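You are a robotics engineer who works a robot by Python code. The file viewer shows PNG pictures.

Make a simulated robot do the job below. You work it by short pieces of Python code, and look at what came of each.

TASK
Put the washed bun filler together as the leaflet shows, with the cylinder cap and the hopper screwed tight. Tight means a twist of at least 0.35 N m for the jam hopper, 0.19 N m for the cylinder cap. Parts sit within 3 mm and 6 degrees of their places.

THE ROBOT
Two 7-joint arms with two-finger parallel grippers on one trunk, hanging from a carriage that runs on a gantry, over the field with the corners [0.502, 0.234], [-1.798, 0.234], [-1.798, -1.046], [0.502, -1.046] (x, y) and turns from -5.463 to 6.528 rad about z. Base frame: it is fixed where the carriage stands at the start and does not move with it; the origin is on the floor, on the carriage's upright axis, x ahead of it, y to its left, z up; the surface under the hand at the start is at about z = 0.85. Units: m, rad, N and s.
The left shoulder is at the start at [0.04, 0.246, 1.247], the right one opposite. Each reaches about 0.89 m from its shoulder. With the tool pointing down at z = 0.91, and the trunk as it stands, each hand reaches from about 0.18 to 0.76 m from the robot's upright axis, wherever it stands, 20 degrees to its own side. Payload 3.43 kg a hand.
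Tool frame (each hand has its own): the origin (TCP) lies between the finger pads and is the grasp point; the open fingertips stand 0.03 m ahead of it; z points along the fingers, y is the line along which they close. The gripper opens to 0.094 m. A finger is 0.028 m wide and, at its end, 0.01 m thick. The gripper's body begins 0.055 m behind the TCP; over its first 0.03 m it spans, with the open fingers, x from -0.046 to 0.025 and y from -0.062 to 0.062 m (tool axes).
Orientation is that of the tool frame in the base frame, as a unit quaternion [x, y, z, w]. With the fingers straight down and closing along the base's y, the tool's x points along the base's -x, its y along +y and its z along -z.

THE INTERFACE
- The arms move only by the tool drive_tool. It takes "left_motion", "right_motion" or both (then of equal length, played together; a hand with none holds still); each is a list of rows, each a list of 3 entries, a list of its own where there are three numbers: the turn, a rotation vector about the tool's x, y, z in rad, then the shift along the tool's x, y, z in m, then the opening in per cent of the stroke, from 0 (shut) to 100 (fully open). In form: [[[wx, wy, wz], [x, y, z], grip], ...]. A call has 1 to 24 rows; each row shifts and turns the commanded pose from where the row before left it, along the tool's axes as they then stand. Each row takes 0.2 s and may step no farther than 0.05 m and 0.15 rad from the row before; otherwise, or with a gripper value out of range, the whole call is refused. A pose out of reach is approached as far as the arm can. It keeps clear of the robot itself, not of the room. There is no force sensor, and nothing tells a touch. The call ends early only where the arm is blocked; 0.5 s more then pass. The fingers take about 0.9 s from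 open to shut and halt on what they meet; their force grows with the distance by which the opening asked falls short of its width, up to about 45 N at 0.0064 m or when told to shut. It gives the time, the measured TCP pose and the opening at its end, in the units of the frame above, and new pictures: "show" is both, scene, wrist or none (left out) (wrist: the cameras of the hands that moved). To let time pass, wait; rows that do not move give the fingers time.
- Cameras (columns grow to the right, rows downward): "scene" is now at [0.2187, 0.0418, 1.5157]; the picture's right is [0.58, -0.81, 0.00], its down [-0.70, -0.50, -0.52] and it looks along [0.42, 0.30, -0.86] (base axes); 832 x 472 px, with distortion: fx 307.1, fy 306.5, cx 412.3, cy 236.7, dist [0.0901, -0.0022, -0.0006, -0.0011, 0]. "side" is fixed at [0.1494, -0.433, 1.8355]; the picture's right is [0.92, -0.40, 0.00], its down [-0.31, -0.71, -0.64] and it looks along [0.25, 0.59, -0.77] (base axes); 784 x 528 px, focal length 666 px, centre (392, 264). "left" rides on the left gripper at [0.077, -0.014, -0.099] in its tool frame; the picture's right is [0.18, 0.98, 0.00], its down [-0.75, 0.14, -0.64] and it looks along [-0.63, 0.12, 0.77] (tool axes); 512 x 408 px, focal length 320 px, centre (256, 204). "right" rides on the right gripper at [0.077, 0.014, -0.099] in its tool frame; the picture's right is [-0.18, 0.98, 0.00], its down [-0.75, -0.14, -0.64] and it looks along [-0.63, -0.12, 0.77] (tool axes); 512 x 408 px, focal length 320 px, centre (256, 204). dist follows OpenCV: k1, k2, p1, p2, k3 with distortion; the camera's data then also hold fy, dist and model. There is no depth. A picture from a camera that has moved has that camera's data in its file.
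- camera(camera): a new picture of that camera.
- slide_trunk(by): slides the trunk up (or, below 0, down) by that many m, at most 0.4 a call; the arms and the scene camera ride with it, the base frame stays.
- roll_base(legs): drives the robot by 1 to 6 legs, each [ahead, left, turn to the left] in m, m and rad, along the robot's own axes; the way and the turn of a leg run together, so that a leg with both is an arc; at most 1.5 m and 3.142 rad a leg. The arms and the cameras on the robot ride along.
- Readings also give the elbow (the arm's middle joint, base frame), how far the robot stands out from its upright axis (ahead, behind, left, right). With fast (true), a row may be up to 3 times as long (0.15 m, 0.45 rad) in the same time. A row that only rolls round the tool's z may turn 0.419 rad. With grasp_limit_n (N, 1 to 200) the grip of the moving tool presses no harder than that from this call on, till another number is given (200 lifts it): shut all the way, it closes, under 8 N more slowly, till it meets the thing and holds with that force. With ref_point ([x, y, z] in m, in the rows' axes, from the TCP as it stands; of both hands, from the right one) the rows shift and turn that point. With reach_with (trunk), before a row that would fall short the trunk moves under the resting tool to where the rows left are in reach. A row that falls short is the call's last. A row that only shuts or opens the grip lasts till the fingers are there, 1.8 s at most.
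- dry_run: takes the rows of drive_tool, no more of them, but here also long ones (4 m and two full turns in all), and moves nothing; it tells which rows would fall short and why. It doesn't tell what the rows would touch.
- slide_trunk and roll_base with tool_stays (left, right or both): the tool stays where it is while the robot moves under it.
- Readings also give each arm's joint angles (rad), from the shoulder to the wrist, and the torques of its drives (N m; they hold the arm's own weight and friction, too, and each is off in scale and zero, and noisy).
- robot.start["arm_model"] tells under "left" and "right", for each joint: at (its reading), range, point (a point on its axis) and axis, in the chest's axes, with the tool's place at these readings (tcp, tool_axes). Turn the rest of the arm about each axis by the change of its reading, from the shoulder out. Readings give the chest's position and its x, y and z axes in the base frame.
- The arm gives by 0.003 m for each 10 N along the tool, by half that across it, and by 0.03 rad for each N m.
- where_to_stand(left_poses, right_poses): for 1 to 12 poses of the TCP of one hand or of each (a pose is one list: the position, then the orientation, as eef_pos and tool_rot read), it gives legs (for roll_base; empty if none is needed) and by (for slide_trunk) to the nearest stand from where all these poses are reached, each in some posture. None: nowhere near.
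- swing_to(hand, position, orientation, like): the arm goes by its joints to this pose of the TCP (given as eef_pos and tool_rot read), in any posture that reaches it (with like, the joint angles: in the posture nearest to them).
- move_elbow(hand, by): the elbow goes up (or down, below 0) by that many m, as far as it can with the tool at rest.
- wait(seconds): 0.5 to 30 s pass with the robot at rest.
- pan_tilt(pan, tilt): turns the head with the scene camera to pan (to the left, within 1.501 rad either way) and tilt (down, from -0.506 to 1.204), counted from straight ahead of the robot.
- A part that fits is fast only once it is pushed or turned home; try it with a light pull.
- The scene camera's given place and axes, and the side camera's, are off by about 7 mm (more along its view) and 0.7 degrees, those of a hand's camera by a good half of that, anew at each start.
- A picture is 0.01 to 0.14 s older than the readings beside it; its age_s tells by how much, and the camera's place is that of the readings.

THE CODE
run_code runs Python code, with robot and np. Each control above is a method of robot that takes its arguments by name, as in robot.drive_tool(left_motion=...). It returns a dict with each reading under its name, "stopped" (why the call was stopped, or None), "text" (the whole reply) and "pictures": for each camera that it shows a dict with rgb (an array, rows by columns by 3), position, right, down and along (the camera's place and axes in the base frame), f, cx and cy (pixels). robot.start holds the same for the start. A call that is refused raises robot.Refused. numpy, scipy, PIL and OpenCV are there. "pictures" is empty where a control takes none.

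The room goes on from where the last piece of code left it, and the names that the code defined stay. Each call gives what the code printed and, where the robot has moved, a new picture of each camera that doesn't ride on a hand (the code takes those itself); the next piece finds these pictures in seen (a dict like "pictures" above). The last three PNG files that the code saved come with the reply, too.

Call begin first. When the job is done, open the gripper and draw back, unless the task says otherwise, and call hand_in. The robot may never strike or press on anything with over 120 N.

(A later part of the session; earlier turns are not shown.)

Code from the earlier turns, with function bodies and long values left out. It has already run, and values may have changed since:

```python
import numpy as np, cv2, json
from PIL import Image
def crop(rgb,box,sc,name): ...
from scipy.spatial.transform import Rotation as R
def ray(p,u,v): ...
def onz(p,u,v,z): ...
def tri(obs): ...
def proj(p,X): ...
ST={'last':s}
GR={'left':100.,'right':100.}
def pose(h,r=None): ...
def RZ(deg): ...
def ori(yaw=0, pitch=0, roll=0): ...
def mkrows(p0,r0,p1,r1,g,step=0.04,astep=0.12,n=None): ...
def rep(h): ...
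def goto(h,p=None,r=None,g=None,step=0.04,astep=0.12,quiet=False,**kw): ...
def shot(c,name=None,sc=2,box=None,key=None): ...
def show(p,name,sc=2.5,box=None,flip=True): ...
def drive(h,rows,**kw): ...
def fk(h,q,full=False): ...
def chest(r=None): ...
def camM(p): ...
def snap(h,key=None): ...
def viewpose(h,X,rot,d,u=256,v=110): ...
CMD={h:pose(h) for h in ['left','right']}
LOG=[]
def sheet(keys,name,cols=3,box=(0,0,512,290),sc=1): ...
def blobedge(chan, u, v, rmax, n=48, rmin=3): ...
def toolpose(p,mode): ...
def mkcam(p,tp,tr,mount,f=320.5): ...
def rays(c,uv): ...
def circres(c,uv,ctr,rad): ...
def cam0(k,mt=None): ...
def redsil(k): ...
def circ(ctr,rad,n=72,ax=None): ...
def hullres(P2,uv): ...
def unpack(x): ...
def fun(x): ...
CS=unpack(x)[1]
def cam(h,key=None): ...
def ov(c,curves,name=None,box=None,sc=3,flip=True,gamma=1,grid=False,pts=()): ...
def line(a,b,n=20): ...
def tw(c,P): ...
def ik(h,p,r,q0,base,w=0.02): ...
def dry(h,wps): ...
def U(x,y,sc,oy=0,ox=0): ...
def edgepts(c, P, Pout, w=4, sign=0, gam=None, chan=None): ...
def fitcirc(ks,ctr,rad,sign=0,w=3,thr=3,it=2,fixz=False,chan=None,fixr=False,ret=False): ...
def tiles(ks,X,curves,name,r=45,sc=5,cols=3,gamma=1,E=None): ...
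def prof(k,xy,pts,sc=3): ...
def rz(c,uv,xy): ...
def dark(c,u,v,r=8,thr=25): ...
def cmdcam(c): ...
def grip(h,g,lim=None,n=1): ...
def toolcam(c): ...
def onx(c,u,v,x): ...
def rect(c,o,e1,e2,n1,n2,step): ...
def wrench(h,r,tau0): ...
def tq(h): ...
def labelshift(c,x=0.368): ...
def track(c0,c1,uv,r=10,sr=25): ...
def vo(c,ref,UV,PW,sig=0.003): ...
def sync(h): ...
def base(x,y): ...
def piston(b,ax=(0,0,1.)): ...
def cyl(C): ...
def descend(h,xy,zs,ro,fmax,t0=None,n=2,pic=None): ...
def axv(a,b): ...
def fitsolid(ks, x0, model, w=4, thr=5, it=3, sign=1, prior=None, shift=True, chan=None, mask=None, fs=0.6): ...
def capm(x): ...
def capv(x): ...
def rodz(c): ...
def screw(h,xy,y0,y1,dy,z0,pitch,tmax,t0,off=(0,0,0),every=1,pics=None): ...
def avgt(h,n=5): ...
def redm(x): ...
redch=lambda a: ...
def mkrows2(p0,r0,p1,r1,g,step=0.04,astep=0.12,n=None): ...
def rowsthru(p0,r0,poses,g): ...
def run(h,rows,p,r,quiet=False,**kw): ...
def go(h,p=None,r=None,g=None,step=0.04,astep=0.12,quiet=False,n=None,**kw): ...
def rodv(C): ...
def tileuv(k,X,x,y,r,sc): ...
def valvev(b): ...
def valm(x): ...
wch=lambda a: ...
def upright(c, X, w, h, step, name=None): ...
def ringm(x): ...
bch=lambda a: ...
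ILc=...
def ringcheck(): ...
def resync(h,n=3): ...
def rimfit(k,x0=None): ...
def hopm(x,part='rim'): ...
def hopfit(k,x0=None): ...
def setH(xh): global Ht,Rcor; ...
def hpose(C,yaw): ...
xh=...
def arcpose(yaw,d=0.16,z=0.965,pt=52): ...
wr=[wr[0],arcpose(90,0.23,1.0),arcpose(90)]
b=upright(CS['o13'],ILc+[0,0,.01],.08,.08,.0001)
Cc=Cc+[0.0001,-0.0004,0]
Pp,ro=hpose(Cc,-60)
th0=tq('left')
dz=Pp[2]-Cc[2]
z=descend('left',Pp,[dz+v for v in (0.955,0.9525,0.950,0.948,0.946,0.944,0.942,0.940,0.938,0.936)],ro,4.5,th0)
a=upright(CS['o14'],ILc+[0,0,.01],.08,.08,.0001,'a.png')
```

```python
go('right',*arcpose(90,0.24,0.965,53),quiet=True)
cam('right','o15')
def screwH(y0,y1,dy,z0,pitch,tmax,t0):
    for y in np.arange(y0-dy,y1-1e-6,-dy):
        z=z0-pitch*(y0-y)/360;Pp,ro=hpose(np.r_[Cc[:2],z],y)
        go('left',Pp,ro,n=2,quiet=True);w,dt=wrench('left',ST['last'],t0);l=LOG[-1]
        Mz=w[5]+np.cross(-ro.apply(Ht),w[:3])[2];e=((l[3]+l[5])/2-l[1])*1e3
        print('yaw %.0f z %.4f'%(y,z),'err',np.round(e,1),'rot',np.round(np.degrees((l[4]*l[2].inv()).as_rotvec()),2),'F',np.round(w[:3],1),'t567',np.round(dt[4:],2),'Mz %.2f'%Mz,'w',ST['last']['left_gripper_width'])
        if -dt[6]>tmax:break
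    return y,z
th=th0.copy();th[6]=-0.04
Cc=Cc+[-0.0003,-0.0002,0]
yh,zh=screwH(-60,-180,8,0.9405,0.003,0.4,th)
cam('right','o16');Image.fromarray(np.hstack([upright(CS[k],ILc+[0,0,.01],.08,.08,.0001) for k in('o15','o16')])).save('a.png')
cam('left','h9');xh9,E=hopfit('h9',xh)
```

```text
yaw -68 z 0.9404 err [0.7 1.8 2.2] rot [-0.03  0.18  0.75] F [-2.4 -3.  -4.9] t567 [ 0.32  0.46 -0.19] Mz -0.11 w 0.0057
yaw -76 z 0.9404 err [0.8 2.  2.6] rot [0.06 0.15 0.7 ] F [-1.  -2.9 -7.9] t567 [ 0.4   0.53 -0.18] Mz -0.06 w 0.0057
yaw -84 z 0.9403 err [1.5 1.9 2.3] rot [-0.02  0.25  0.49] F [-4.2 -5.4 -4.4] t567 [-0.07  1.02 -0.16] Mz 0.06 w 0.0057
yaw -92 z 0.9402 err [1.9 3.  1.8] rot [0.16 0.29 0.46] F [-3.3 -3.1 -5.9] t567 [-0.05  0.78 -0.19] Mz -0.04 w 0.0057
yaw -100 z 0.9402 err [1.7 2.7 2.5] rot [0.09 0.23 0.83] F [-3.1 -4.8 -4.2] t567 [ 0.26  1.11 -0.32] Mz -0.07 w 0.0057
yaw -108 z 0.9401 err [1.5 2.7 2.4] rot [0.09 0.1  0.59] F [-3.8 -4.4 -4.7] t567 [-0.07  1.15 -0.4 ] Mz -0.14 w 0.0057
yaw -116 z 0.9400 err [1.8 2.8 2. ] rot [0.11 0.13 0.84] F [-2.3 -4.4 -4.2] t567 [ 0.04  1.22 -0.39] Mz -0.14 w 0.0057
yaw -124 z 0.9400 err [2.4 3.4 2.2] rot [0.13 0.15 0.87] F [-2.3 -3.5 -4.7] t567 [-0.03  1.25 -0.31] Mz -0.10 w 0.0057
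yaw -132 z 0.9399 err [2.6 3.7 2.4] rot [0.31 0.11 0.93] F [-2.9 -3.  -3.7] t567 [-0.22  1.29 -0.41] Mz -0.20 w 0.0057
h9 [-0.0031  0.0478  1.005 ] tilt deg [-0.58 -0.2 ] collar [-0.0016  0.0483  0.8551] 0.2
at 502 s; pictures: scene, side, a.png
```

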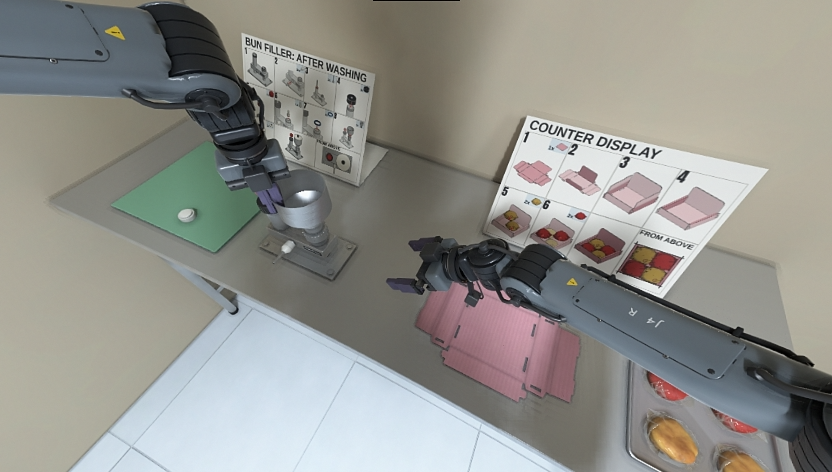

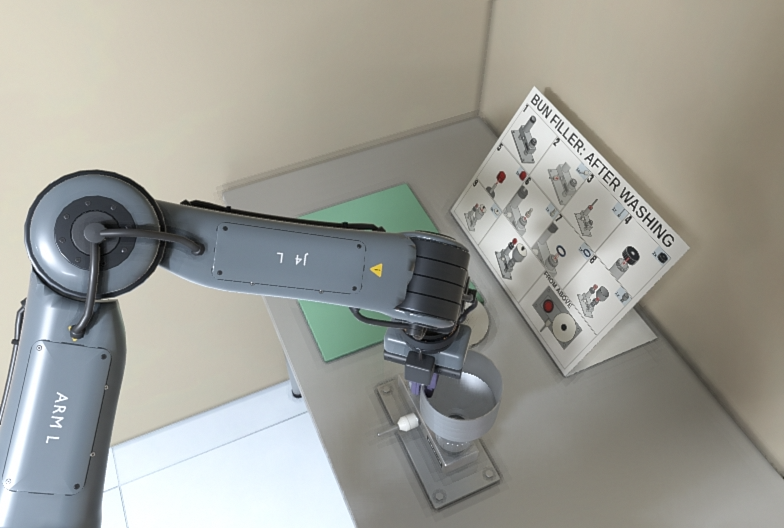

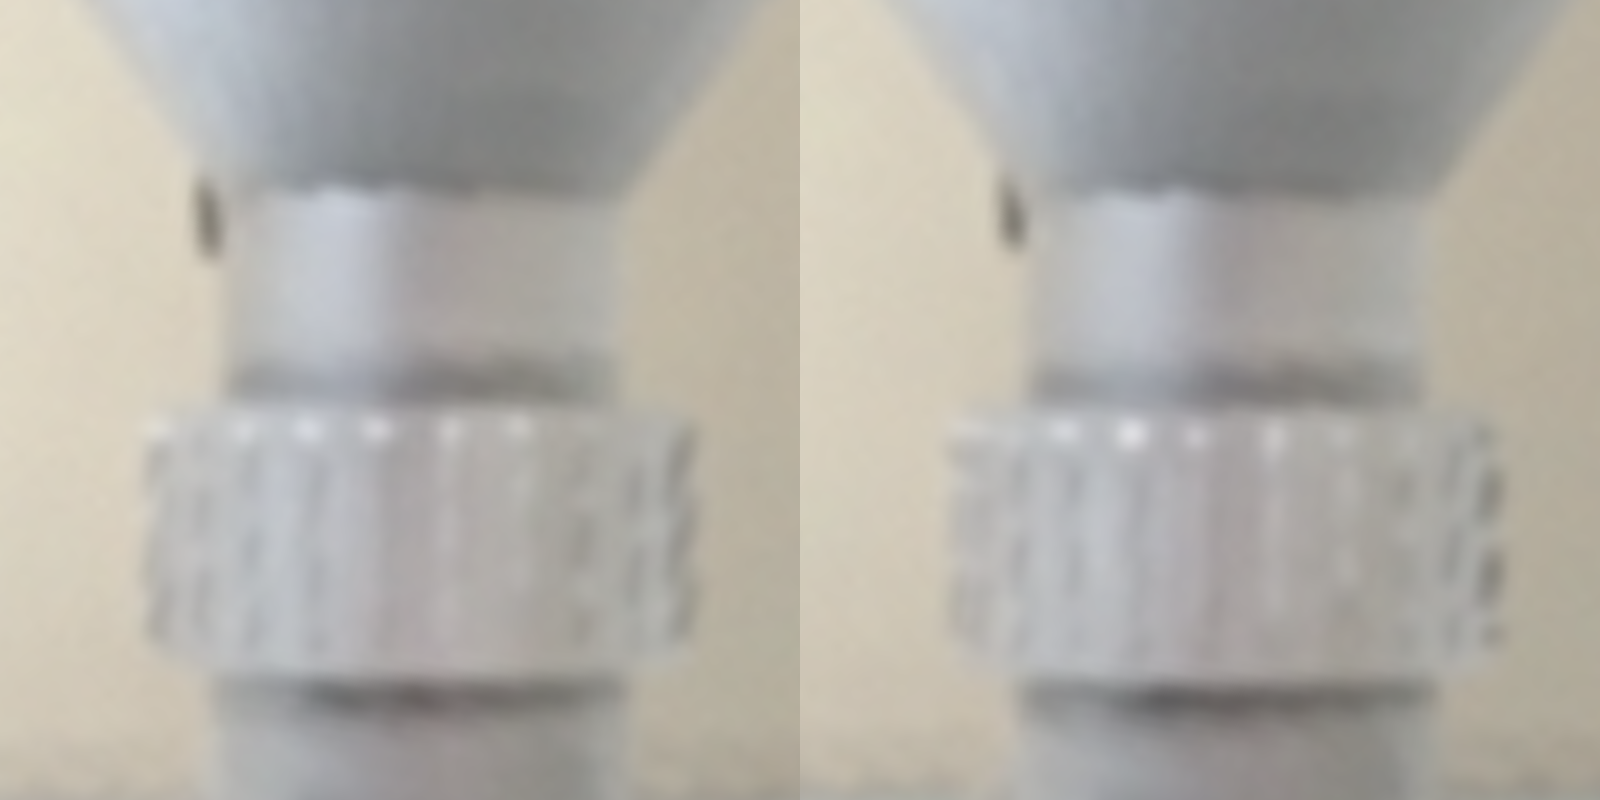

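```python
BIAS=np.array([-0.0002,0.0024])
def screwH(y0,y1,dy,z0,pitch,tmax,t0,gain=0.45):
    global Cc
    for y in np.arange(y0-dy,y1-1e-6,-dy):
        z=z0-pitch*(y0-y)/360;Pp,ro=hpose(np.r_[Cc[:2],z],y)
        go('left',Pp,ro,n=2,quiet=True);w,dt=wrench('left',ST['last'],t0);l=LOG[-1]
        Mz=w[5]+np.cross(-ro.apply(Ht),w[:3])[2];e=((l[3]+l[5])/2-l[1])
        print('yaw %.0f z %.4f'%(y,z),'C',Cc[:2],'err',np.round(e*1e3,1),'rot',np.round(np.degrees((l[4]*l[2].inv()).as_rotvec()),2),'F',np.round(w[:3],1),'t567',np.round(dt[4:],2),'Mz %.2f'%Mz,'w',ST['last']['left_gripper_width'])
        Cc[:2]+=gain*np.clip(e[:2]-BIAS,-.002,.002)
        if -dt[6]>tmax:break
    return y,z
Cc[:2]+=[0.002,0.001]
yh,zh=screwH(yh,-284,8,zh,0.003,0.45,th)
print(ST['last']['left_joint angles'])
cam('right','o17');Image.fromarray(np.hstack([upright(CS[k],ILc+[0,0,.01],.08,.08,.0001) for k in('o15','o17')])).save('a.png')
cam('left','h9');xh9,E=hopfit('h9',xh)
```

```text
yaw -140 z 0.9398 C [ 0.3961 -0.0917] err [0.7 2.3 2.1] rot [0.24 0.08 0.5 ] F [-2.4  0.9 -4.1] t567 [-0.37  0.4  -0.28] Mz -0.23 w 0.0057
yaw -148 z 0.9398 C [ 0.3965 -0.0918] err [1.1 2.3 2.2] rot [ 0.33 -0.14  0.27] F [-1.5 -0.4 -4.8] t567 [-0.17  0.44 -0.15] Mz -0.08 w 0.0057
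yaw -156 z 0.9397 C [ 0.3971 -0.0918] err [0.5 2.2 1.5] rot [0.31 0.08 0.01] F [ 2.1 -0.3 -7.4] t567 [ 0.28  0.36 -0.13] Mz -0.21 w 0.0057
yaw -164 z 0.9396 C [ 0.3974 -0.0919] err [0.2 2.1 2. ] rot [0.45 0.09 0.21] F [-0.8 -2.1 -5.9] t567 [ 0.08  0.33 -0.13] Mz -0.06 w 0.0057
yaw -172 z 0.9396 C [ 0.3976 -0.092 ] err [-0.7  2.5  2.8] rot [ 0.5  -0.05  0.49] F [ 0.4 -1.4 -4.3] t567 [ 0.26  0.37 -0.17] Mz -0.18 w 0.0057
yaw -180 z 0.9395 C [ 0.3974 -0.092 ] err [-0.3  2.   2.5] rot [ 0.42 -0.08  0.23] F [ 0.1  1.6 -4.9] t567 [-0.04  0.19 -0.14] Mz -0.15 w 0.0057
yaw -188 z 0.9394 C [ 0.3974 -0.0922] err [1.  1.8 2.8] rot [ 0.56 -0.12  0.44] F [-1.  -0.1 -5.2] t567 [ 0.15  0.37 -0.17] Mz -0.13 w 0.0057
yaw -196 z 0.9394 C [ 0.3979 -0.0924] err [0.8 2.5 2.4] rot [ 0.57 -0.28  0.02] F [-2.3  1.2 -4.5] t567 [-0.08  0.17 -0.22] Mz -0.11 w 0.0057
yaw -204 z 0.9393 C [ 0.3984 -0.0924] err [0.2 1.1 2.4] rot [ 0.47 -0.3   0.35] F [-0.6  2.9 -4.3] t567 [-0.15  0.04 -0.15] Mz -0.08 w 0.0057
yaw -212 z 0.9392 C [ 0.3986 -0.093 ] err [0.3 1.7 1.8] rot [ 0.4  -0.21  0.07] F [-1.1  1.6 -4.1] t567 [ 0.1  -0.27 -0.04] Mz 0.03 w 0.0057
yaw -220 z 0.9392 C [ 0.3988 -0.0933] err [-0.3  1.5  2.2] rot [ 0.34 -0.1   0.27] F [-1.6  3.2 -3.2] t567 [-0.18  0.16 -0.05] Mz 0.09 w 0.0057
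yaw -228 z 0.9391 C [ 0.3988 -0.0937] err [0.1 2.1 2.2] rot [ 0.42 -0.3   0.1 ] F [-2.4  0.5 -3.9] t567 [ 0.22  0.16 -0.05] Mz 0.03 w 0.0057
yaw -236 z 0.9390 C [ 0.3989 -0.0938] err [-0.8  1.3  2. ] rot [ 0.32 -0.3   0.21] F [-2.   2.3 -3.5] t567 [-0.04  0.28 -0.1 ] Mz 0.03 w 0.0057
yaw -244 z 0.9390 C [ 0.3986 -0.0943] err [0.6 2.3 2.1] rot [ 0.32 -0.35  0.25] F [-0.4  1.8 -3.7] t567 [ 0.41 -0.07 -0.04] Mz 0.03 w 0.0057
yaw -252 z 0.9389 C [ 0.399  -0.0944] err [-0.6  2.2  2. ] rot [ 0.63 -0.36 -0.18] F [ 3.3  3.6 -6.7] t567 [ 1.15 -0.51 -0.05] Mz 0.03 w 0.0057
yaw -260 z 0.9388 C [ 0.3988 -0.0945] err [-1.6  2.5  2.3] rot [ 0.43 -0.28  0.23] F [ 2.7  3.3 -6.5] t567 [ 0.86 -0.16 -0.03] Mz 0.08 w 0.0057
yaw -268 z 0.9388 C [ 0.3982 -0.0944] err [-0.3  2.   2.4] rot [ 0.42 -0.35  0.27] F [-1.4  5.1 -2.6] t567 [ 0.06 -0.16 -0.19] Mz 0.05 w 0.0057
yaw -276 z 0.9387 C [ 0.3981 -0.0946] err [-0.6  2.8  3.3] rot [ 0.4  -0.25  0.48] F [-0.9  5.6 -3.5] t567 [ 0.13 -0.27 -0.23] Mz 0.02 w 0.0057
yaw -284 z 0.9386 C [ 0.398  -0.0944] err [-1.5  2.6  1.9] rot [ 0.38 -0.31  0.36] F [ 0.6  4.8 -5.8] t567 [ 0.47 -0.17 -0.18] Mz 0.03 w 0.0057
[-0.81, 2.557, 0.469, 1.431, -1.037, 0.686, -2.693]
h9 [-0.0028  0.048   1.0049] tilt deg [ 0.16 -0.18] collar [-0.0032  0.0484  0.8549] 0.14
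at 517 s; pictures: scene, side, a.png
```

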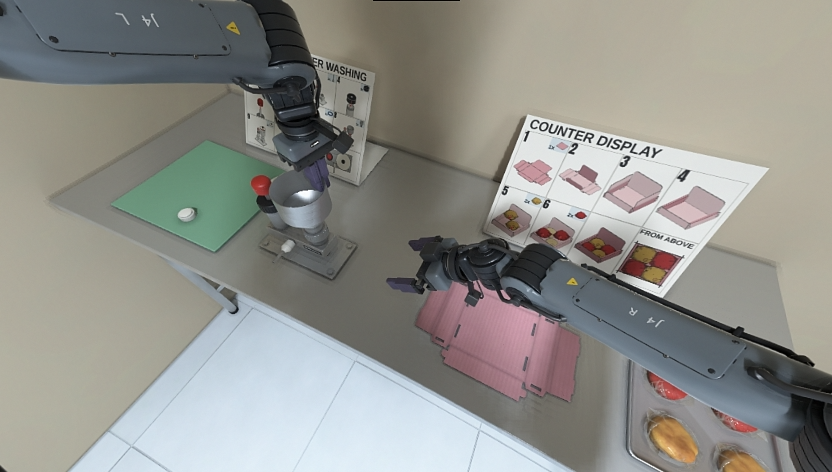

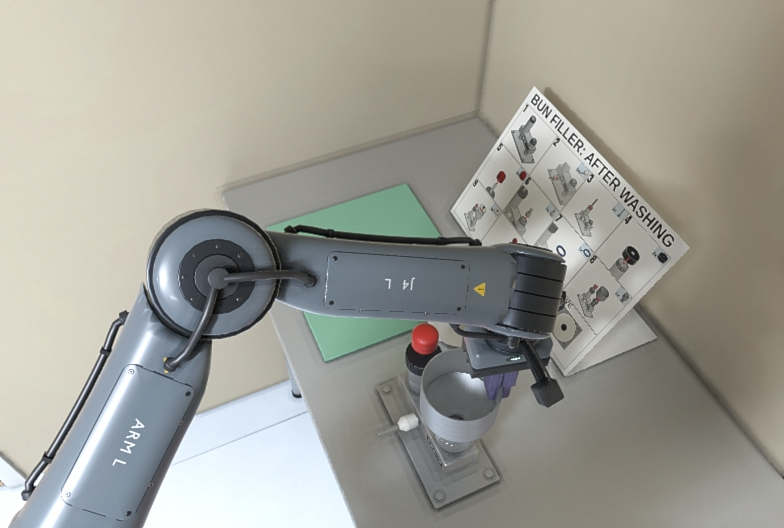

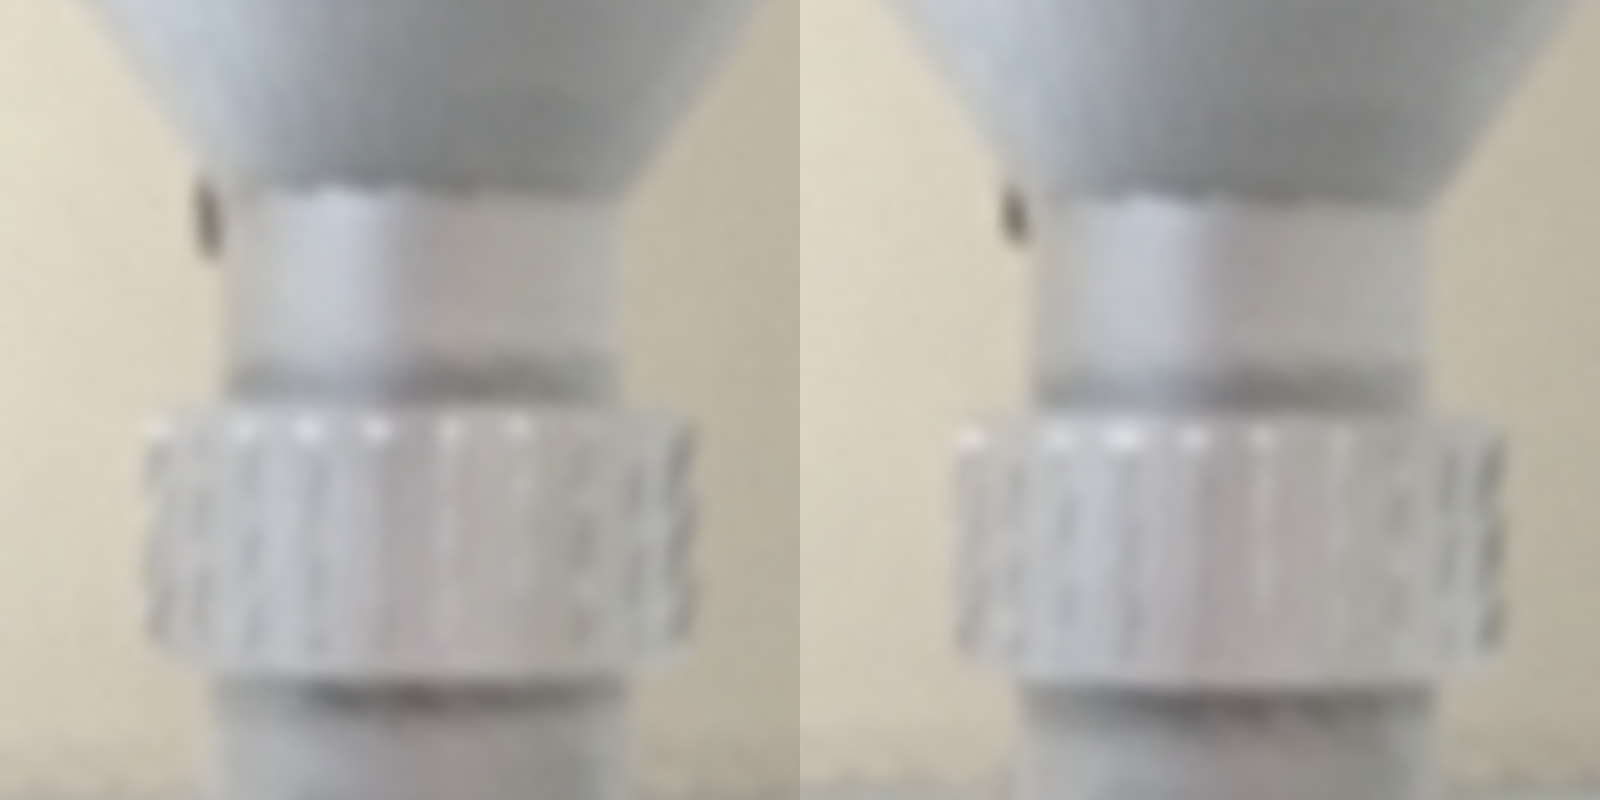

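```python
go('left',*hpose(np.r_[Cc[:2],0.9402],yh),n=2)
grip('left',24,n=2)
Rcor=R.identity();Ht=np.array([0.0003,0.0495,0.145]);Cc=np.array([0.3965,-0.0935,0.94])
def rewind(y_from,y_to,zc):
    go('left',CMD['left'][0]+[0,0,0.05],step=0.017,quiet=True)
    ys=np.linspace(y_from,y_to,int(abs(y_to-y_from)/8)+2)[1:]
    run('left',*rowsthru(*CMD['left'],[hpose(np.r_[Cc[:2],zc+0.05],y) for y in ys],GR['left']))
    go('left',*hpose(np.r_[Cc[:2],zc],y_to),step=0.013)
print(dry('left',[hpose(np.r_[Cc[:2],0.99],y) for y in (-284,-230,-170,-110,-50,-10,15)]+[hpose(np.r_[Cc[:2],0.94],15)]))
rewind(yh,10,0.940)
cam('left','h10');xh9,E=hopfit('h10',xh);print(tq('left'))
ax=axv(*xh9[3:]);ov(CS['h10t'],[circ(xh9[:3],.0502,60,ax)],'a.png',sc=2)
```

```text
left cmd [ 0.4445 -0.1032  1.0851] err mm [-0.9  2.1  0.4] deg [ 0.38 -0.31  0.2 ] w 0.0057 q [-0.81  2.56  0.47  1.43 -1.03  0.69 -2.7 ]
grip left 0.0228 tq [20.48, 7.12, 5.34, -6.47, 0.0, 0.01, -0.06]
every row is in reach
left cmd [ 0.4054 -0.1421  1.135 ] err mm [ 0.6  1.  -2. ] deg [0.43 0.27 0.33] w 0.0228 q [-0.76  2.46  0.73  1.57 -1.32  0.59  2.44]
left cmd [ 0.4054 -0.1421  1.085 ] err mm [ 0.5  2.8 -1.9] deg [0.44 0.15 0.21] w 0.0228 q [-0.84  2.42  0.72  1.61 -1.24  0.51  2.49]
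h10 [-0.0031  0.0483  1.0059] tilt deg [-0.65 -0.31] collar [-0.0014  0.0491  0.8559] 0.33
[19.56  6.27  6.91 -4.72 -0.02 -0.05 -0.03]
at 529 s; pictures: scene, side, a.png
```

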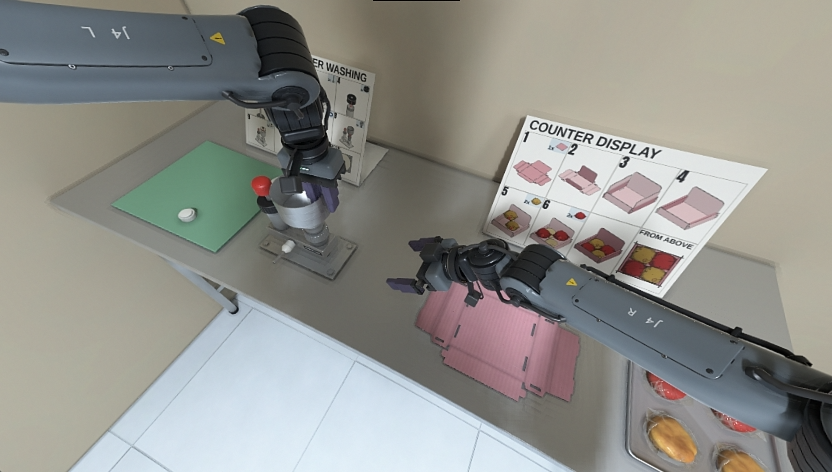

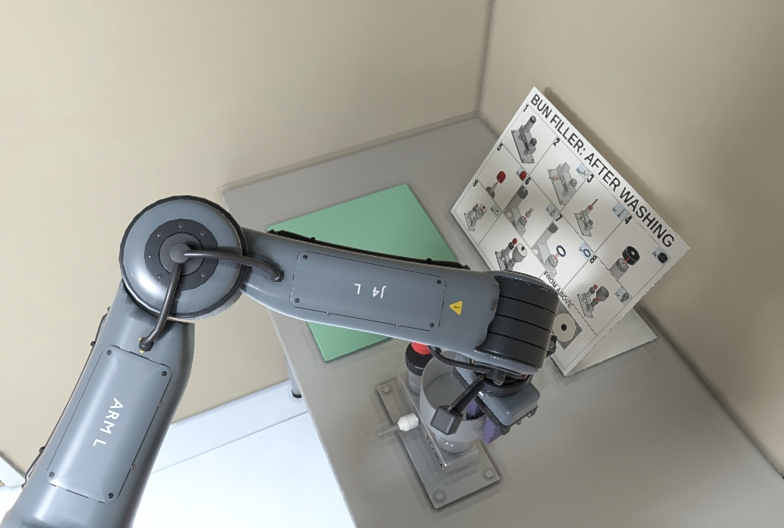

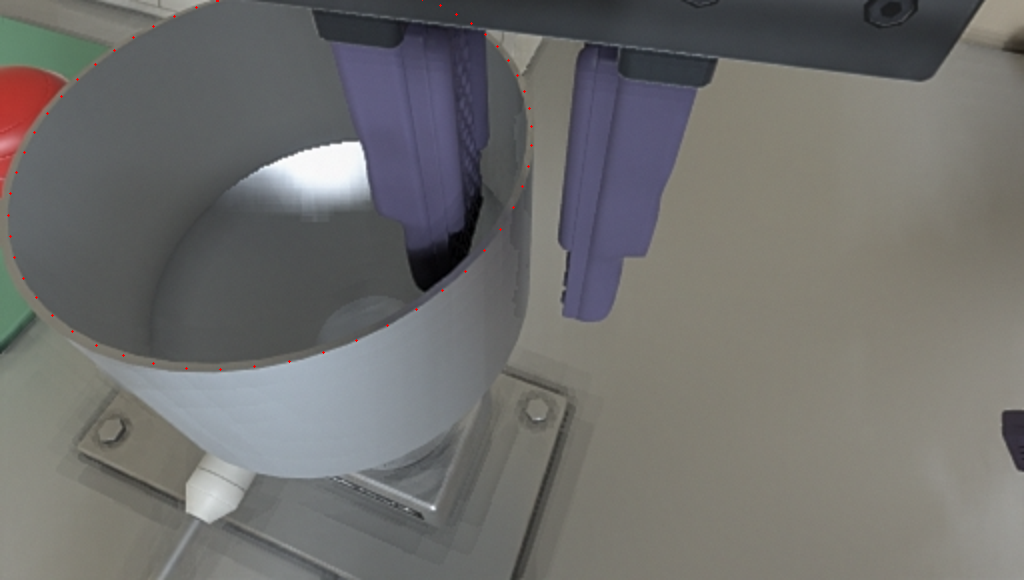

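```python
import inspect
print(CMD['left'])
print(tq('left'))
```

```text
(array([ 0.4054, -0.1421,  1.085 ]), Rotation.from_matrix(array([[-0.9848, -0.1736,  0.    ],
                            [-0.1736,  0.9848,  0.    ],
                            [-0.    ,  0.    , -1.    ]])))
[19.56  6.27  6.91 -4.72 -0.02 -0.05 -0.03]
at 529 s; pictures: none, as the robot has not moved
```

```python
th=tq('left');th[6]=-0.04
grip('left',0,200,3)
yh,zh=screwH(10,-284,8,0.9395,0.003,0.4,th)
print(yh,zh)
```

```text
grip left 0.0058 tq [19.39, 7.51, 7.55, -4.0, -0.41, 0.63, 0.14]
yaw 2 z 0.9394 C [ 0.3965 -0.0935] err [ 1.1  2.3 -1.5] rot [ 0.23  0.   -0.17] F [-2.6 -2.7  0.5] t567 [-0.22  0.8   0.1 ] Mz -0.03 w 0.0058
yaw -6 z 0.9394 C [ 0.3971 -0.0936] err [ 0.7  2.2 -1. ] rot [ 0.23 -0.01  0.27] F [-1.1 -2.6 -1.2] t567 [0.07 0.45 0.  ] Mz -0.04 w 0.0058
yaw -14 z 0.9393 C [ 0.3975 -0.0937] err [ 0.6  2.9 -1.1] rot [ 0.21 -0.14  0.33] F [ 2.5 -1.2 -3.2] t567 [ 0.3   0.16 -0.12] Mz 0.02 w 0.0058
yaw -22 z 0.9392 C [ 0.3978 -0.0935] err [ 0.7  2.8 -0.8] rot [ 0.2  -0.16  0.21] F [ 1.3 -3.1 -1.6] t567 [ 0.3   0.45 -0.12] Mz 0.00 w 0.0058
yaw -30 z 0.9392 C [ 0.3982 -0.0933] err [-0.4  1.4 -1. ] rot [ 0.11 -0.03 -0.02] F [ 3.7  0.3 -1.4] t567 [-0.11 -0.02 -0.13] Mz 0.03 w 0.0058
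yaw -38 z 0.9391 C [ 0.3982 -0.0937] err [ 0.2  1.7 -1.3] rot [ 0.32 -0.11  0.55] F [ 4.  -0.2 -2.5] t567 [ 0.26 -0.28 -0.23] Mz -0.06 w 0.0058
yaw -46 z 0.9390 C [ 0.3983 -0.094 ] err [-0.8  2.  -1.4] rot [ 0.36 -0.03  0.36] F [ 3.   0.1 -3.2] t567 [-0.18 -0.49 -0.03] Mz 0.08 w 0.0058
yaw -54 z 0.9390 C [ 0.3981 -0.0942] err [-0.3  2.  -1.2] rot [ 0.25 -0.    0.51] F [ 2.1 -1.  -2.7] t567 [-0.33 -0.22  0.04] Mz 0.14 w 0.0058
yaw -62 z 0.9389 C [ 0.398  -0.0944] err [-0.9  1.7 -0.8] rot [0.15 0.04 0.41] F [ 7.  -0.8 -2.8] t567 [ 0.27 -0.31 -0.15] Mz 0.06 w 0.0058
yaw -70 z 0.9388 C [ 0.3977 -0.0947] err [-0.3  2.5 -1.1] rot [0.22 0.12 0.37] F [ 5.7 -2.6 -3.7] t567 [ 0.77  0.26 -0.25] Mz -0.02 w 0.0058
yaw -78 z 0.9388 C [ 0.3976 -0.0947] err [-0.8  3.1 -1.3] rot [0.32 0.03 0.43] F [ 7.  -2.  -3.8] t567 [ 0.42 -0.26 -0.04] Mz 0.14 w 0.0058
yaw -86 z 0.9387 C [ 0.3974 -0.0944] err [-0.   1.9 -0. ] rot [0.15 0.17 0.21] F [ 8.5  0.8 -3.6] t567 [ 0.22 -0.54 -0.01] Mz -0.01 w 0.0058
yaw -94 z 0.9386 C [ 0.3975 -0.0946] err [-1.4  3.  -0.3] rot [0.25 0.24 0.35] F [ 6.7 -1.3 -2.6] t567 [ 0.3  -0.14 -0.03] Mz 0.02 w 0.0058
yaw -102 z 0.9386 C [ 0.3969 -0.0944] err [-0.4  2.6 -1.2] rot [ 0.16 -0.02  0.07] F [ 7.3 -0.5 -4.2] t567 [ 0.49 -0.41 -0.1 ] Mz -0.15 w 0.0057
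yaw -110 z 0.9385 C [ 0.3969 -0.0943] err [-1.3  2.  -1.1] rot [0.35 0.1  0.37] F [10.3 -0.6 -4.5] t567 [ 0.84 -0.56 -0.02] Mz -0.16 w 0.0057
yaw -118 z 0.9384 C [ 0.3964 -0.0945] err [-0.6  2.8 -0.1] rot [0.25 0.02 0.26] F [ 9.1 -1.7 -3.3] t567 [ 0.59 -0.22  0.04] Mz -0.09 w 0.0057
yaw -126 z 0.9384 C [ 0.3962 -0.0943] err [ 0.   1.8 -0.6] rot [0.36 0.05 0.26] F [ 9.4  0.8 -3.5] t567 [ 0.56 -0.32 -0.06] Mz -0.36 w 0.0057
yaw -134 z 0.9383 C [ 0.3963 -0.0946] err [-1.2  3.5 -0.2] rot [0.21 0.09 0.05] F [ 9.2 -1.3 -4. ] t567 [ 0.79 -0.53 -0.04] Mz -0.30 w 0.0057
yaw -142 z 0.9382 C [ 0.3958 -0.0941] err [ 0.   2.9 -0. ] rot [0.36 0.   0.28] F [ 7.5 -1.2 -2.4] t567 [ 0.43  0.11 -0.1 ] Mz -0.34 w 0.0057
yaw -150 z 0.9382 C [ 0.3959 -0.0938] err [-1.1  2.5 -0.1] rot [ 0.25 -0.05  0.13] F [ 8.3 -1.9 -1.9] t567 [ 0.83 -0.01 -0.05] Mz -0.35 w 0.0057
yaw -158 z 0.9381 C [ 0.3955 -0.0938] err [-1.1  2.8  0.3] rot [ 0.27 -0.18  0.48] F [ 8.2 -1.7 -1.6] t567 [ 0.78  0.09 -0.07] Mz -0.40 w 0.0057
yaw -166 z 0.9380 C [ 0.3951 -0.0936] err [0.1 2.8 0. ] rot [ 0.13 -0.1   0.37] F [ 7.6 -0.8 -1.2] t567 [ 0.64  0.09 -0.1 ] Mz -0.45 w 0.0057
yaw -174 z 0.9380 C [ 0.3953 -0.0934] err [-0.9  3.  -1.6] rot [0.57 0.03 0.42] F [ 3.9 -2.2 -0.9] t567 [ 0.39  0.33 -0.05] Mz -0.22 w 0.0057
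yaw -182 z 0.9379 C [ 0.3949 -0.0932] err [-0.8  3.1 -0.3] rot [ 0.22 -0.12  0.05] F [ 1.2 -0.8  1. ] t567 [-0.29  0.61 -0.07] Mz -0.12 w 0.0057
yaw -190 z 0.9378 C [ 0.3946 -0.0928] err [-0.9  2.3 -0.5] rot [ 0.34 -0.03  0.59] F [ 1.8 -0.5  0.3] t567 [ 0.07  0.3  -0.28] Mz -0.37 w 0.0057
yaw -198 z 0.9378 C [ 0.3943 -0.0929] err [ 0.2  2.8 -0.2] rot [ 0.22 -0.04  0.64] F [ 0.2 -2.5  1.2] t567 [-0.2   0.83 -0.19] Mz -0.23 w 0.0057
yaw -206 z 0.9377 C [ 0.3945 -0.0927] err [ 0.3  2.8 -1.4] rot [ 0.42 -0.21  0.71] F [ 0.3 -2.4  3.3] t567 [-0.14  1.25 -0.26] Mz -0.31 w 0.0057
yaw -214 z 0.9376 C [ 0.3947 -0.0925] err [ 0.6  2.5 -0.8] rot [ 0.33 -0.1   0.28] F [ 1.3 -0.6  1.9] t567 [ 0.02  0.8  -0.14] Mz -0.20 w 0.0057
yaw -222 z 0.9376 C [ 0.3951 -0.0925] err [1.6 3.2 0.4] rot [ 0.36 -0.02  0.27] F [ 0.8 -1.3  2.2] t567 [-0.06  0.57 -0.12] Mz -0.19 w 0.0057
yaw -230 z 0.9375 C [ 0.3959 -0.0921] err [-0.6  3.5 -0.1] rot [0.25 0.01 0.46] F [1.8 0.8 0.7] t567 [0.24 0.05 0.03] Mz -0.00 w 0.0057
yaw -238 z 0.9374 C [ 0.3957 -0.0917] err [ 0.2  2.8 -0.7] rot [0.15 0.05 0.2 ] F [2.6 3.4 1.3] t567 [-0.22  0.03 -0.12] Mz -0.04 w 0.0057
yaw -246 z 0.9374 C [ 0.3959 -0.0915] err [ 0.   2.1 -0.7] rot [ 0.25 -0.03  0.08] F [-0.5  1.2  1.4] t567 [-0.28  0.45 -0.1 ] Mz -0.04 w 0.0057
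yaw -254 z 0.9373 C [ 0.396  -0.0916] err [ 0.4  2.7 -0.5] rot [0.32 0.05 0.42] F [-0.3  1.8  1.8] t567 [-0.22  0.42 -0.12] Mz -0.03 w 0.0057
yaw -262 z 0.9372 C [ 0.3963 -0.0915] err [ 0.6  2.3 -0.1] rot [0.16 0.01 0.28] F [-1.8  0.9  2.1] t567 [-0.3   0.32 -0.06] Mz -0.01 w 0.0057
yaw -270 z 0.9372 C [ 0.3966 -0.0915] err [-0.1  2.4 -0.5] rot [0.32 0.   0.32] F [ 0.7  3.5 -1.1] t567 [-0.14  0.18 -0.1 ] Mz 0.07 w 0.0057
yaw -278 z 0.9371 C [ 0.3967 -0.0915] err [ 0.4  2.5 -0.3] rot [0.41 0.05 0.29] F [0.1 1.2 0.8] t567 [-0.18  0.3  -0.07] Mz -0.01 w 0.0057
-278.0 0.9371
at 559 s; pictures: scene, side
```

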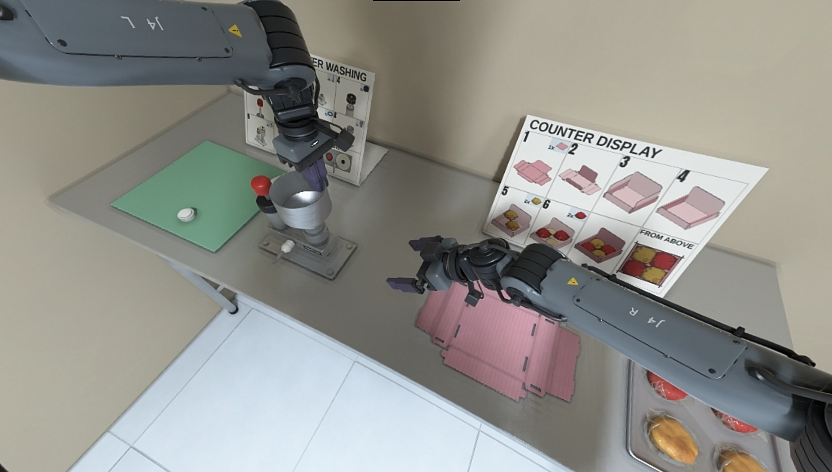

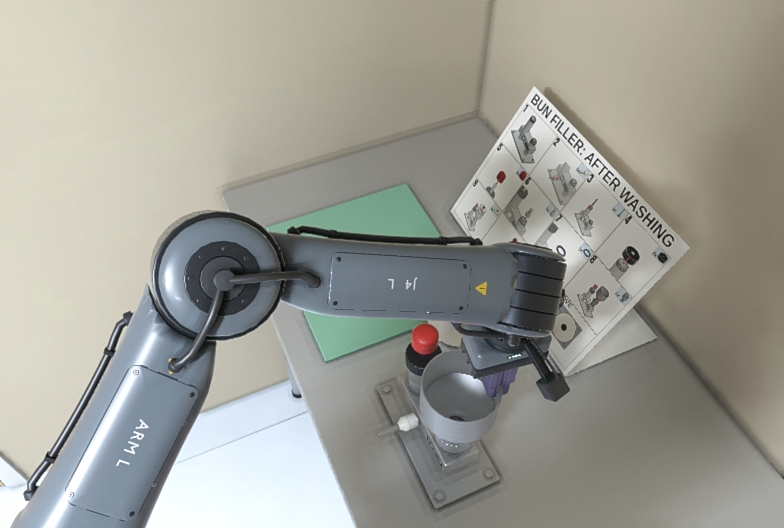

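```python
grip('left',24,n=2)
print(tq('left'))
go('left',CMD['left'][0]+[0,0,0.05],step=0.017,quiet=True)
Cc[:2]=[0.3965,-0.0935]
ys=np.linspace(yh,10,38)[1:]
run('left',*rowsthru(*CMD['left'],[hpose(np.r_[Cc[:2],zh+0.05],y) for y in ys],GR['left']))
cam('right','hr3');cam('left','hl3')
from PIL import Image
Image.fromarray(CS['hr3']['rgb']).resize((1024,816)).save('a.png')
Image.fromarray(CS['hl3']['rgb']).resize((1024,816)).save('b.png')
```

```text
grip left 0.0226 tq [21.03, 7.07, 5.4, -6.29, 0.06, 0.01, -0.02]
[21.03  7.07  5.4  -6.29  0.06  0.01 -0.02]
left cmd [ 0.4054 -0.1422  1.1321] err mm [ 0.1  2.3 -1.7] deg [0.42 0.38 0.44] w 0.0226 q [-0.76  2.46  0.7   1.57 -1.3   0.6   2.45]
at 569 s; pictures: scene, side, a.png, b.png
```

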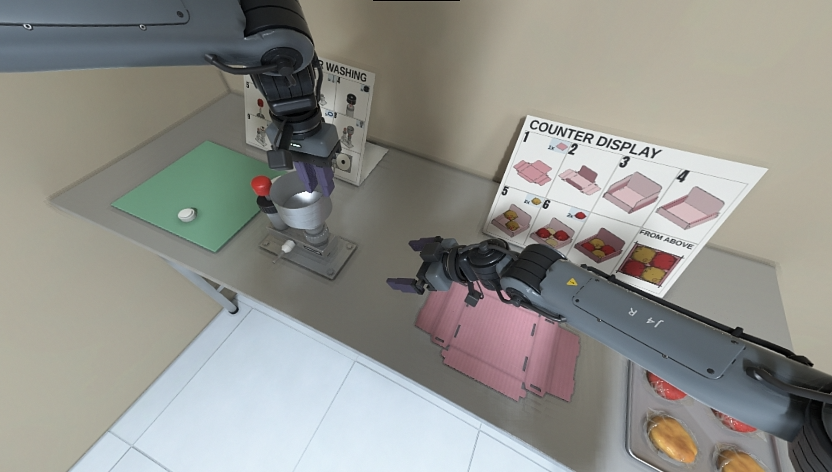

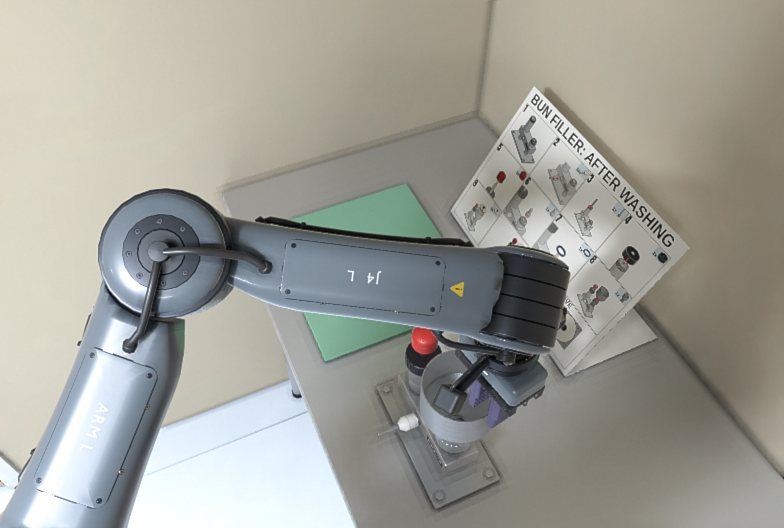

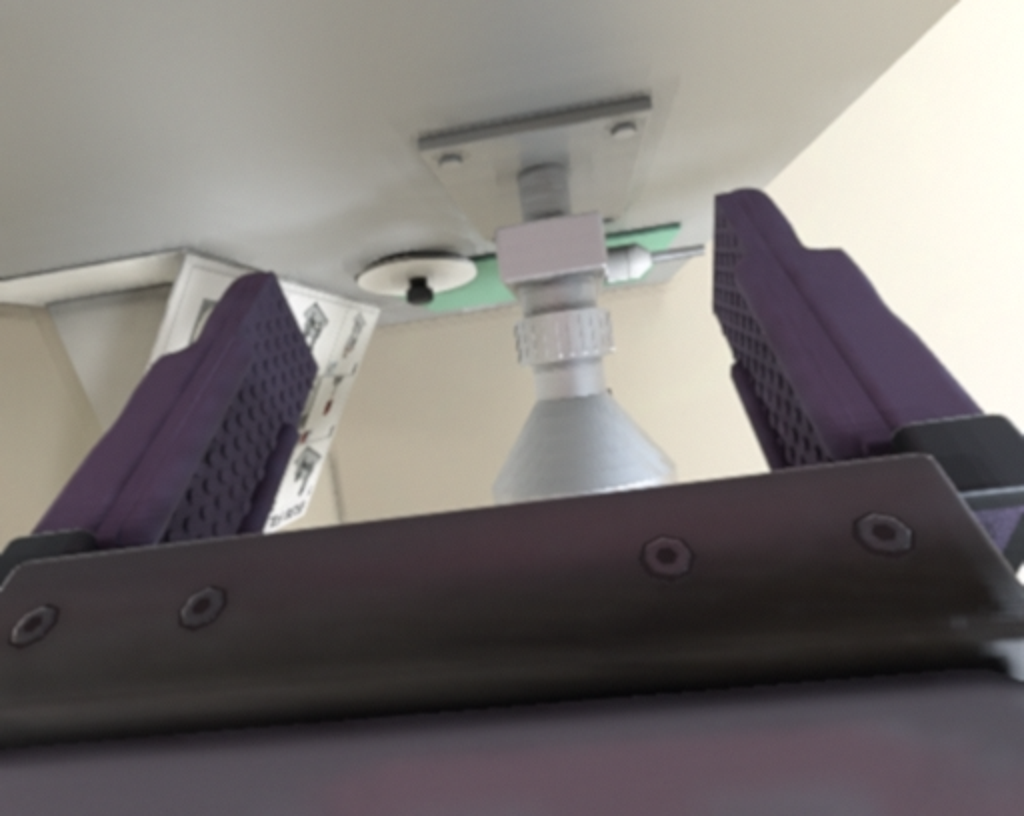

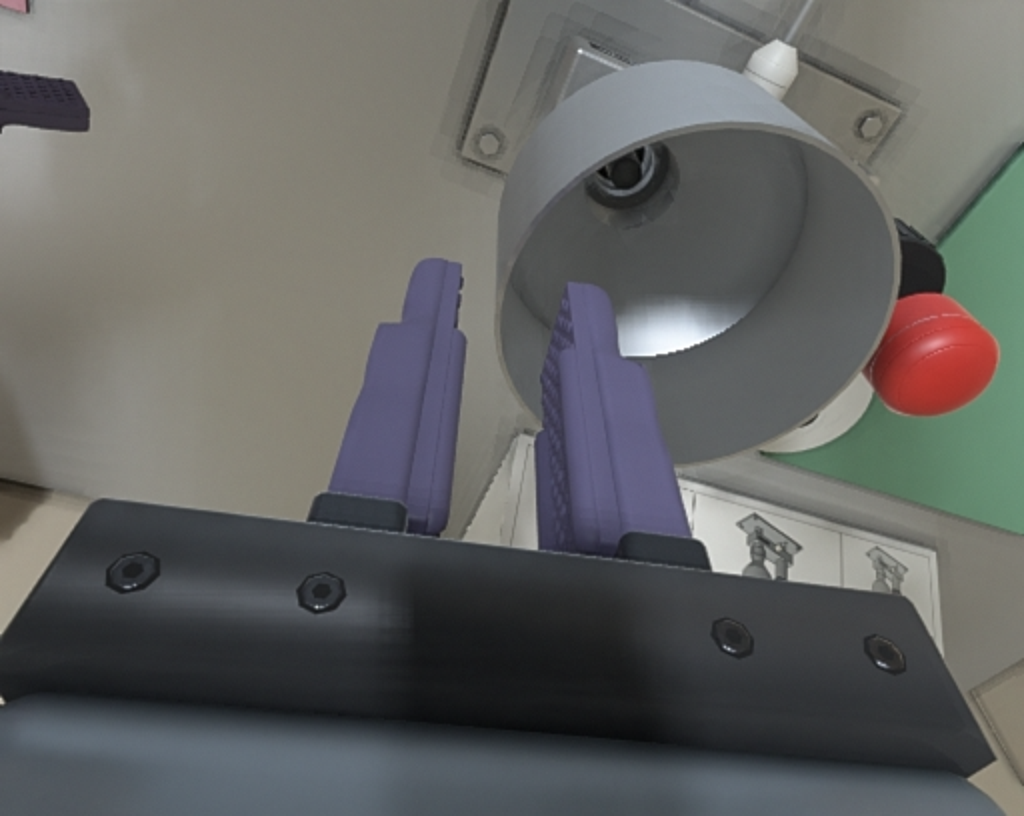

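```python
go('left',*hpose(np.r_[Cc[:2],zh],10),step=0.013)
th=tq('left');print(th);th[6]=-0.04
grip('left',0,200,3)
yh,zh=screwH(10,-284,7,zh,0.003,0.4,th)
print(yh,zh)
```

```text
left cmd [ 0.4054 -0.1422  1.0821] err mm [-1.3  2.7 -0.7] deg [0.53 0.51 0.1 ] w 0.0226 q [-0.83  2.43  0.7   1.62 -1.22  0.52  2.5 ]
[19.53  6.56  7.   -4.75  0.03 -0.01 -0.06]
grip left 0.0062 tq [19.14, 7.55, 8.05, -4.07, 0.11, 0.26, 0.05]
yaw 3 z 0.9370 C [ 0.3965 -0.0935] err [ 0.5  3.8 -1.1] rot [-0.13  0.34  0.21] F [-1.2 -3.9  0.5] t567 [0.33 0.39 0.  ] Mz -0.07 w 0.0062
yaw -4 z 0.9370 C [ 0.3968 -0.0929] err [ 0.3  2.3 -0.4] rot [-0.11  0.23  0.21] F [-0.2 -2.   0.7] t567 [-0.14  0.19 -0.05] Mz -0.05 w 0.0062
yaw -11 z 0.9369 C [ 0.397  -0.0929] err [-0.   2.8 -0.9] rot [-0.08  0.35  0.44] F [-0.2 -3.1  0. ] t567 [ 0.3   0.16 -0.11] Mz -0.09 w 0.0062
yaw -18 z 0.9369 C [ 0.3971 -0.0927] err [ 0.3  3.7 -0.4] rot [0.03 0.23 0.4 ] F [-0.4 -4.  -1.4] t567 [ 0.33  0.21 -0.1 ] Mz -0.06 w 0.0062
yaw -25 z 0.9368 C [ 0.3973 -0.0922] err [-0.1  2.3 -1.2] rot [-0.04  0.36  0.52] F [ 1.7 -0.8 -1.7] t567 [-0.17 -0.2  -0.06] Mz 0.03 w 0.0062
yaw -32 z 0.9368 C [ 0.3974 -0.0922] err [-0.2  2.3 -0.7] rot [0.23 0.41 0.06] F [ 1.  -0.3 -1.8] t567 [-0.27 -0.14 -0.12] Mz -0.07 w 0.0062
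yaw -39 z 0.9367 C [ 0.3974 -0.0923] err [-0.7  2.3 -1.7] rot [ 0.    0.36 -0.01] F [ 2.9 -0.5 -5.3] t567 [-0.05 -0.26 -0.02] Mz 0.11 w 0.0062
yaw -46 z 0.9366 C [ 0.3972 -0.0923] err [ 0.3  2.4 -0.7] rot [0.09 0.21 0.36] F [ 1.4 -2.8 -4.5] t567 [-0.18  0.06 -0.01] Mz 0.14 w 0.0062
yaw -53 z 0.9366 C [ 0.3974 -0.0923] err [-0.1  2.3 -0.6] rot [0.05 0.36 0.38] F [ 1.4 -2.6 -2.8] t567 [-0.19  0.08  0.  ] Mz 0.14 w 0.0062
yaw -60 z 0.9365 C [ 0.3974 -0.0923] err [ 0.   2.3 -1.3] rot [0.11 0.2  0.41] F [ 1.9 -3.2 -2.3] t567 [-0.16  0.24  0.02] Mz 0.20 w 0.0062
yaw -67 z 0.9365 C [ 0.3976 -0.0924] err [-0.   1.9 -1. ] rot [0.09 0.35 0.26] F [ 2.7 -2.3 -2.7] t567 [ 0.13 -0.08 -0.08] Mz 0.08 w 0.0062
yaw -74 z 0.9364 C [ 0.3976 -0.0926] err [ 0.3  2.4 -0.9] rot [0.11 0.34 0.42] F [ 3.6 -2.  -1.8] t567 [-0.19  0.14 -0.06] Mz 0.09 w 0.0062
yaw -81 z 0.9363 C [ 0.3979 -0.0926] err [-0.5  1.9 -1.5] rot [0.15 0.18 0.49] F [ 1.9 -2.9 -2.2] t567 [-0.1   0.36 -0.2 ] Mz -0.04 w 0.0062
yaw -88 z 0.9363 C [ 0.3977 -0.0929] err [-0.3  2.3 -1.4] rot [0.15 0.33 0.59] F [ 5.2 -2.  -3.3] t567 [ 0.47  0.16 -0.19] Mz -0.08 w 0.0062
yaw -95 z 0.9362 C [ 0.3977 -0.0929] err [-0.5  2.4 -1.3] rot [0.34 0.31 0.54] F [ 4.5 -3.2  0.2] t567 [ 0.18  0.07 -0.16] Mz -0.02 w 0.0062
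yaw -102 z 0.9362 C [ 0.3976 -0.0929] err [ 0.8  1.  -0.7] rot [0.28 0.38 0.65] F [ 3.1 -2.6 -2.1] t567 [-0.17  0.31 -0.13] Mz -0.03 w 0.0062
yaw -109 z 0.9361 C [ 0.398  -0.0935] err [ 0.1  2.6 -1.7] rot [0.3  0.36 0.51] F [ 4.5 -2.1  0.1] t567 [ 0.2   0.58 -0.28] Mz -0.24 w 0.0062
yaw -116 z 0.9361 C [ 0.3982 -0.0935] err [-0.8  2.6 -0.8] rot [0.42 0.4  0.58] F [ 7.3 -2.5 -2.1] t567 [ 0.76  0.18 -0.16] Mz -0.19 w 0.0062
yaw -123 z 0.9360 C [ 0.3979 -0.0934] err [-0.8  1.9 -0.2] rot [0.35 0.32 0.49] F [ 4.3 -1.   0.9] t567 [ 0.02  0.34 -0.15] Mz -0.21 w 0.0062
yaw -130 z 0.9359 C [ 0.3976 -0.0936] err [-0.8  2.7 -0.7] rot [0.41 0.19 0.31] F [ 1.9 -3.1  1.1] t567 [ 0.03  0.58 -0.27] Mz -0.20 w 0.0062
yaw -137 z 0.9359 C [ 0.3974 -0.0934] err [-0.2  1.9 -0.4] rot [0.6  0.36 0.69] F [ 4.9 -2.2 -2.2] t567 [ 0.26  0.34 -0.2 ] Mz -0.29 w 0.0062
yaw -144 z 0.9358 C [ 0.3974 -0.0937] err [ 0.1  1.6 -0.9] rot [0.65 0.21 0.83] F [ 3.4 -1.7 -0.4] t567 [ 0.02  0.52 -0.23] Mz -0.30 w 0.0062
yaw -151 z 0.9358 C [ 0.3975 -0.094 ] err [-1.2  3.2 -1.2] rot [0.55 0.14 0.55] F [ 4.5 -2.7 -1.1] t567 [ 0.3   0.32 -0.19] Mz -0.30 w 0.0062
yaw -158 z 0.9357 C [ 0.397  -0.0937] err [-0.6  1.8 -1.4] rot [0.56 0.11 0.48] F [ 4.9 -0.4 -1.5] t567 [ 0.06  0.09 -0.09] Mz -0.29 w 0.0062
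yaw -165 z 0.9356 C [ 0.3969 -0.0939] err [-0.9  1.9 -1.1] rot [0.68 0.09 0.63] F [ 3.2  0.2 -1.2] t567 [-0.25  0.33 -0.16] Mz -0.30 w 0.0062
yaw -172 z 0.9356 C [ 0.3966 -0.0941] err [-0.8  2.5 -1.1] rot [ 0.69 -0.07  0.72] F [-0.8  1.1  2.1] t567 [-0.61  0.74 -0.38] Mz -0.34 w 0.0062
yaw -179 z 0.9355 C [ 0.3963 -0.0941] err [ 0.5  2.1 -0.2] rot [ 0.69 -0.11  0.38] F [0.7 0.7 2.3] t567 [-0.27  0.53 -0.39] Mz -0.41 w 0.0062
yaw -186 z 0.9355 C [ 0.3966 -0.0942] err [-1.6  2.8 -1. ] rot [ 0.46 -0.02  0.95] F [3.1 0.6 3.4] t567 [-0.05  0.23 -0.43] Mz -0.56 w 0.0062
-186.0 0.9354666666666667
at 593 s; pictures: scene, side
```

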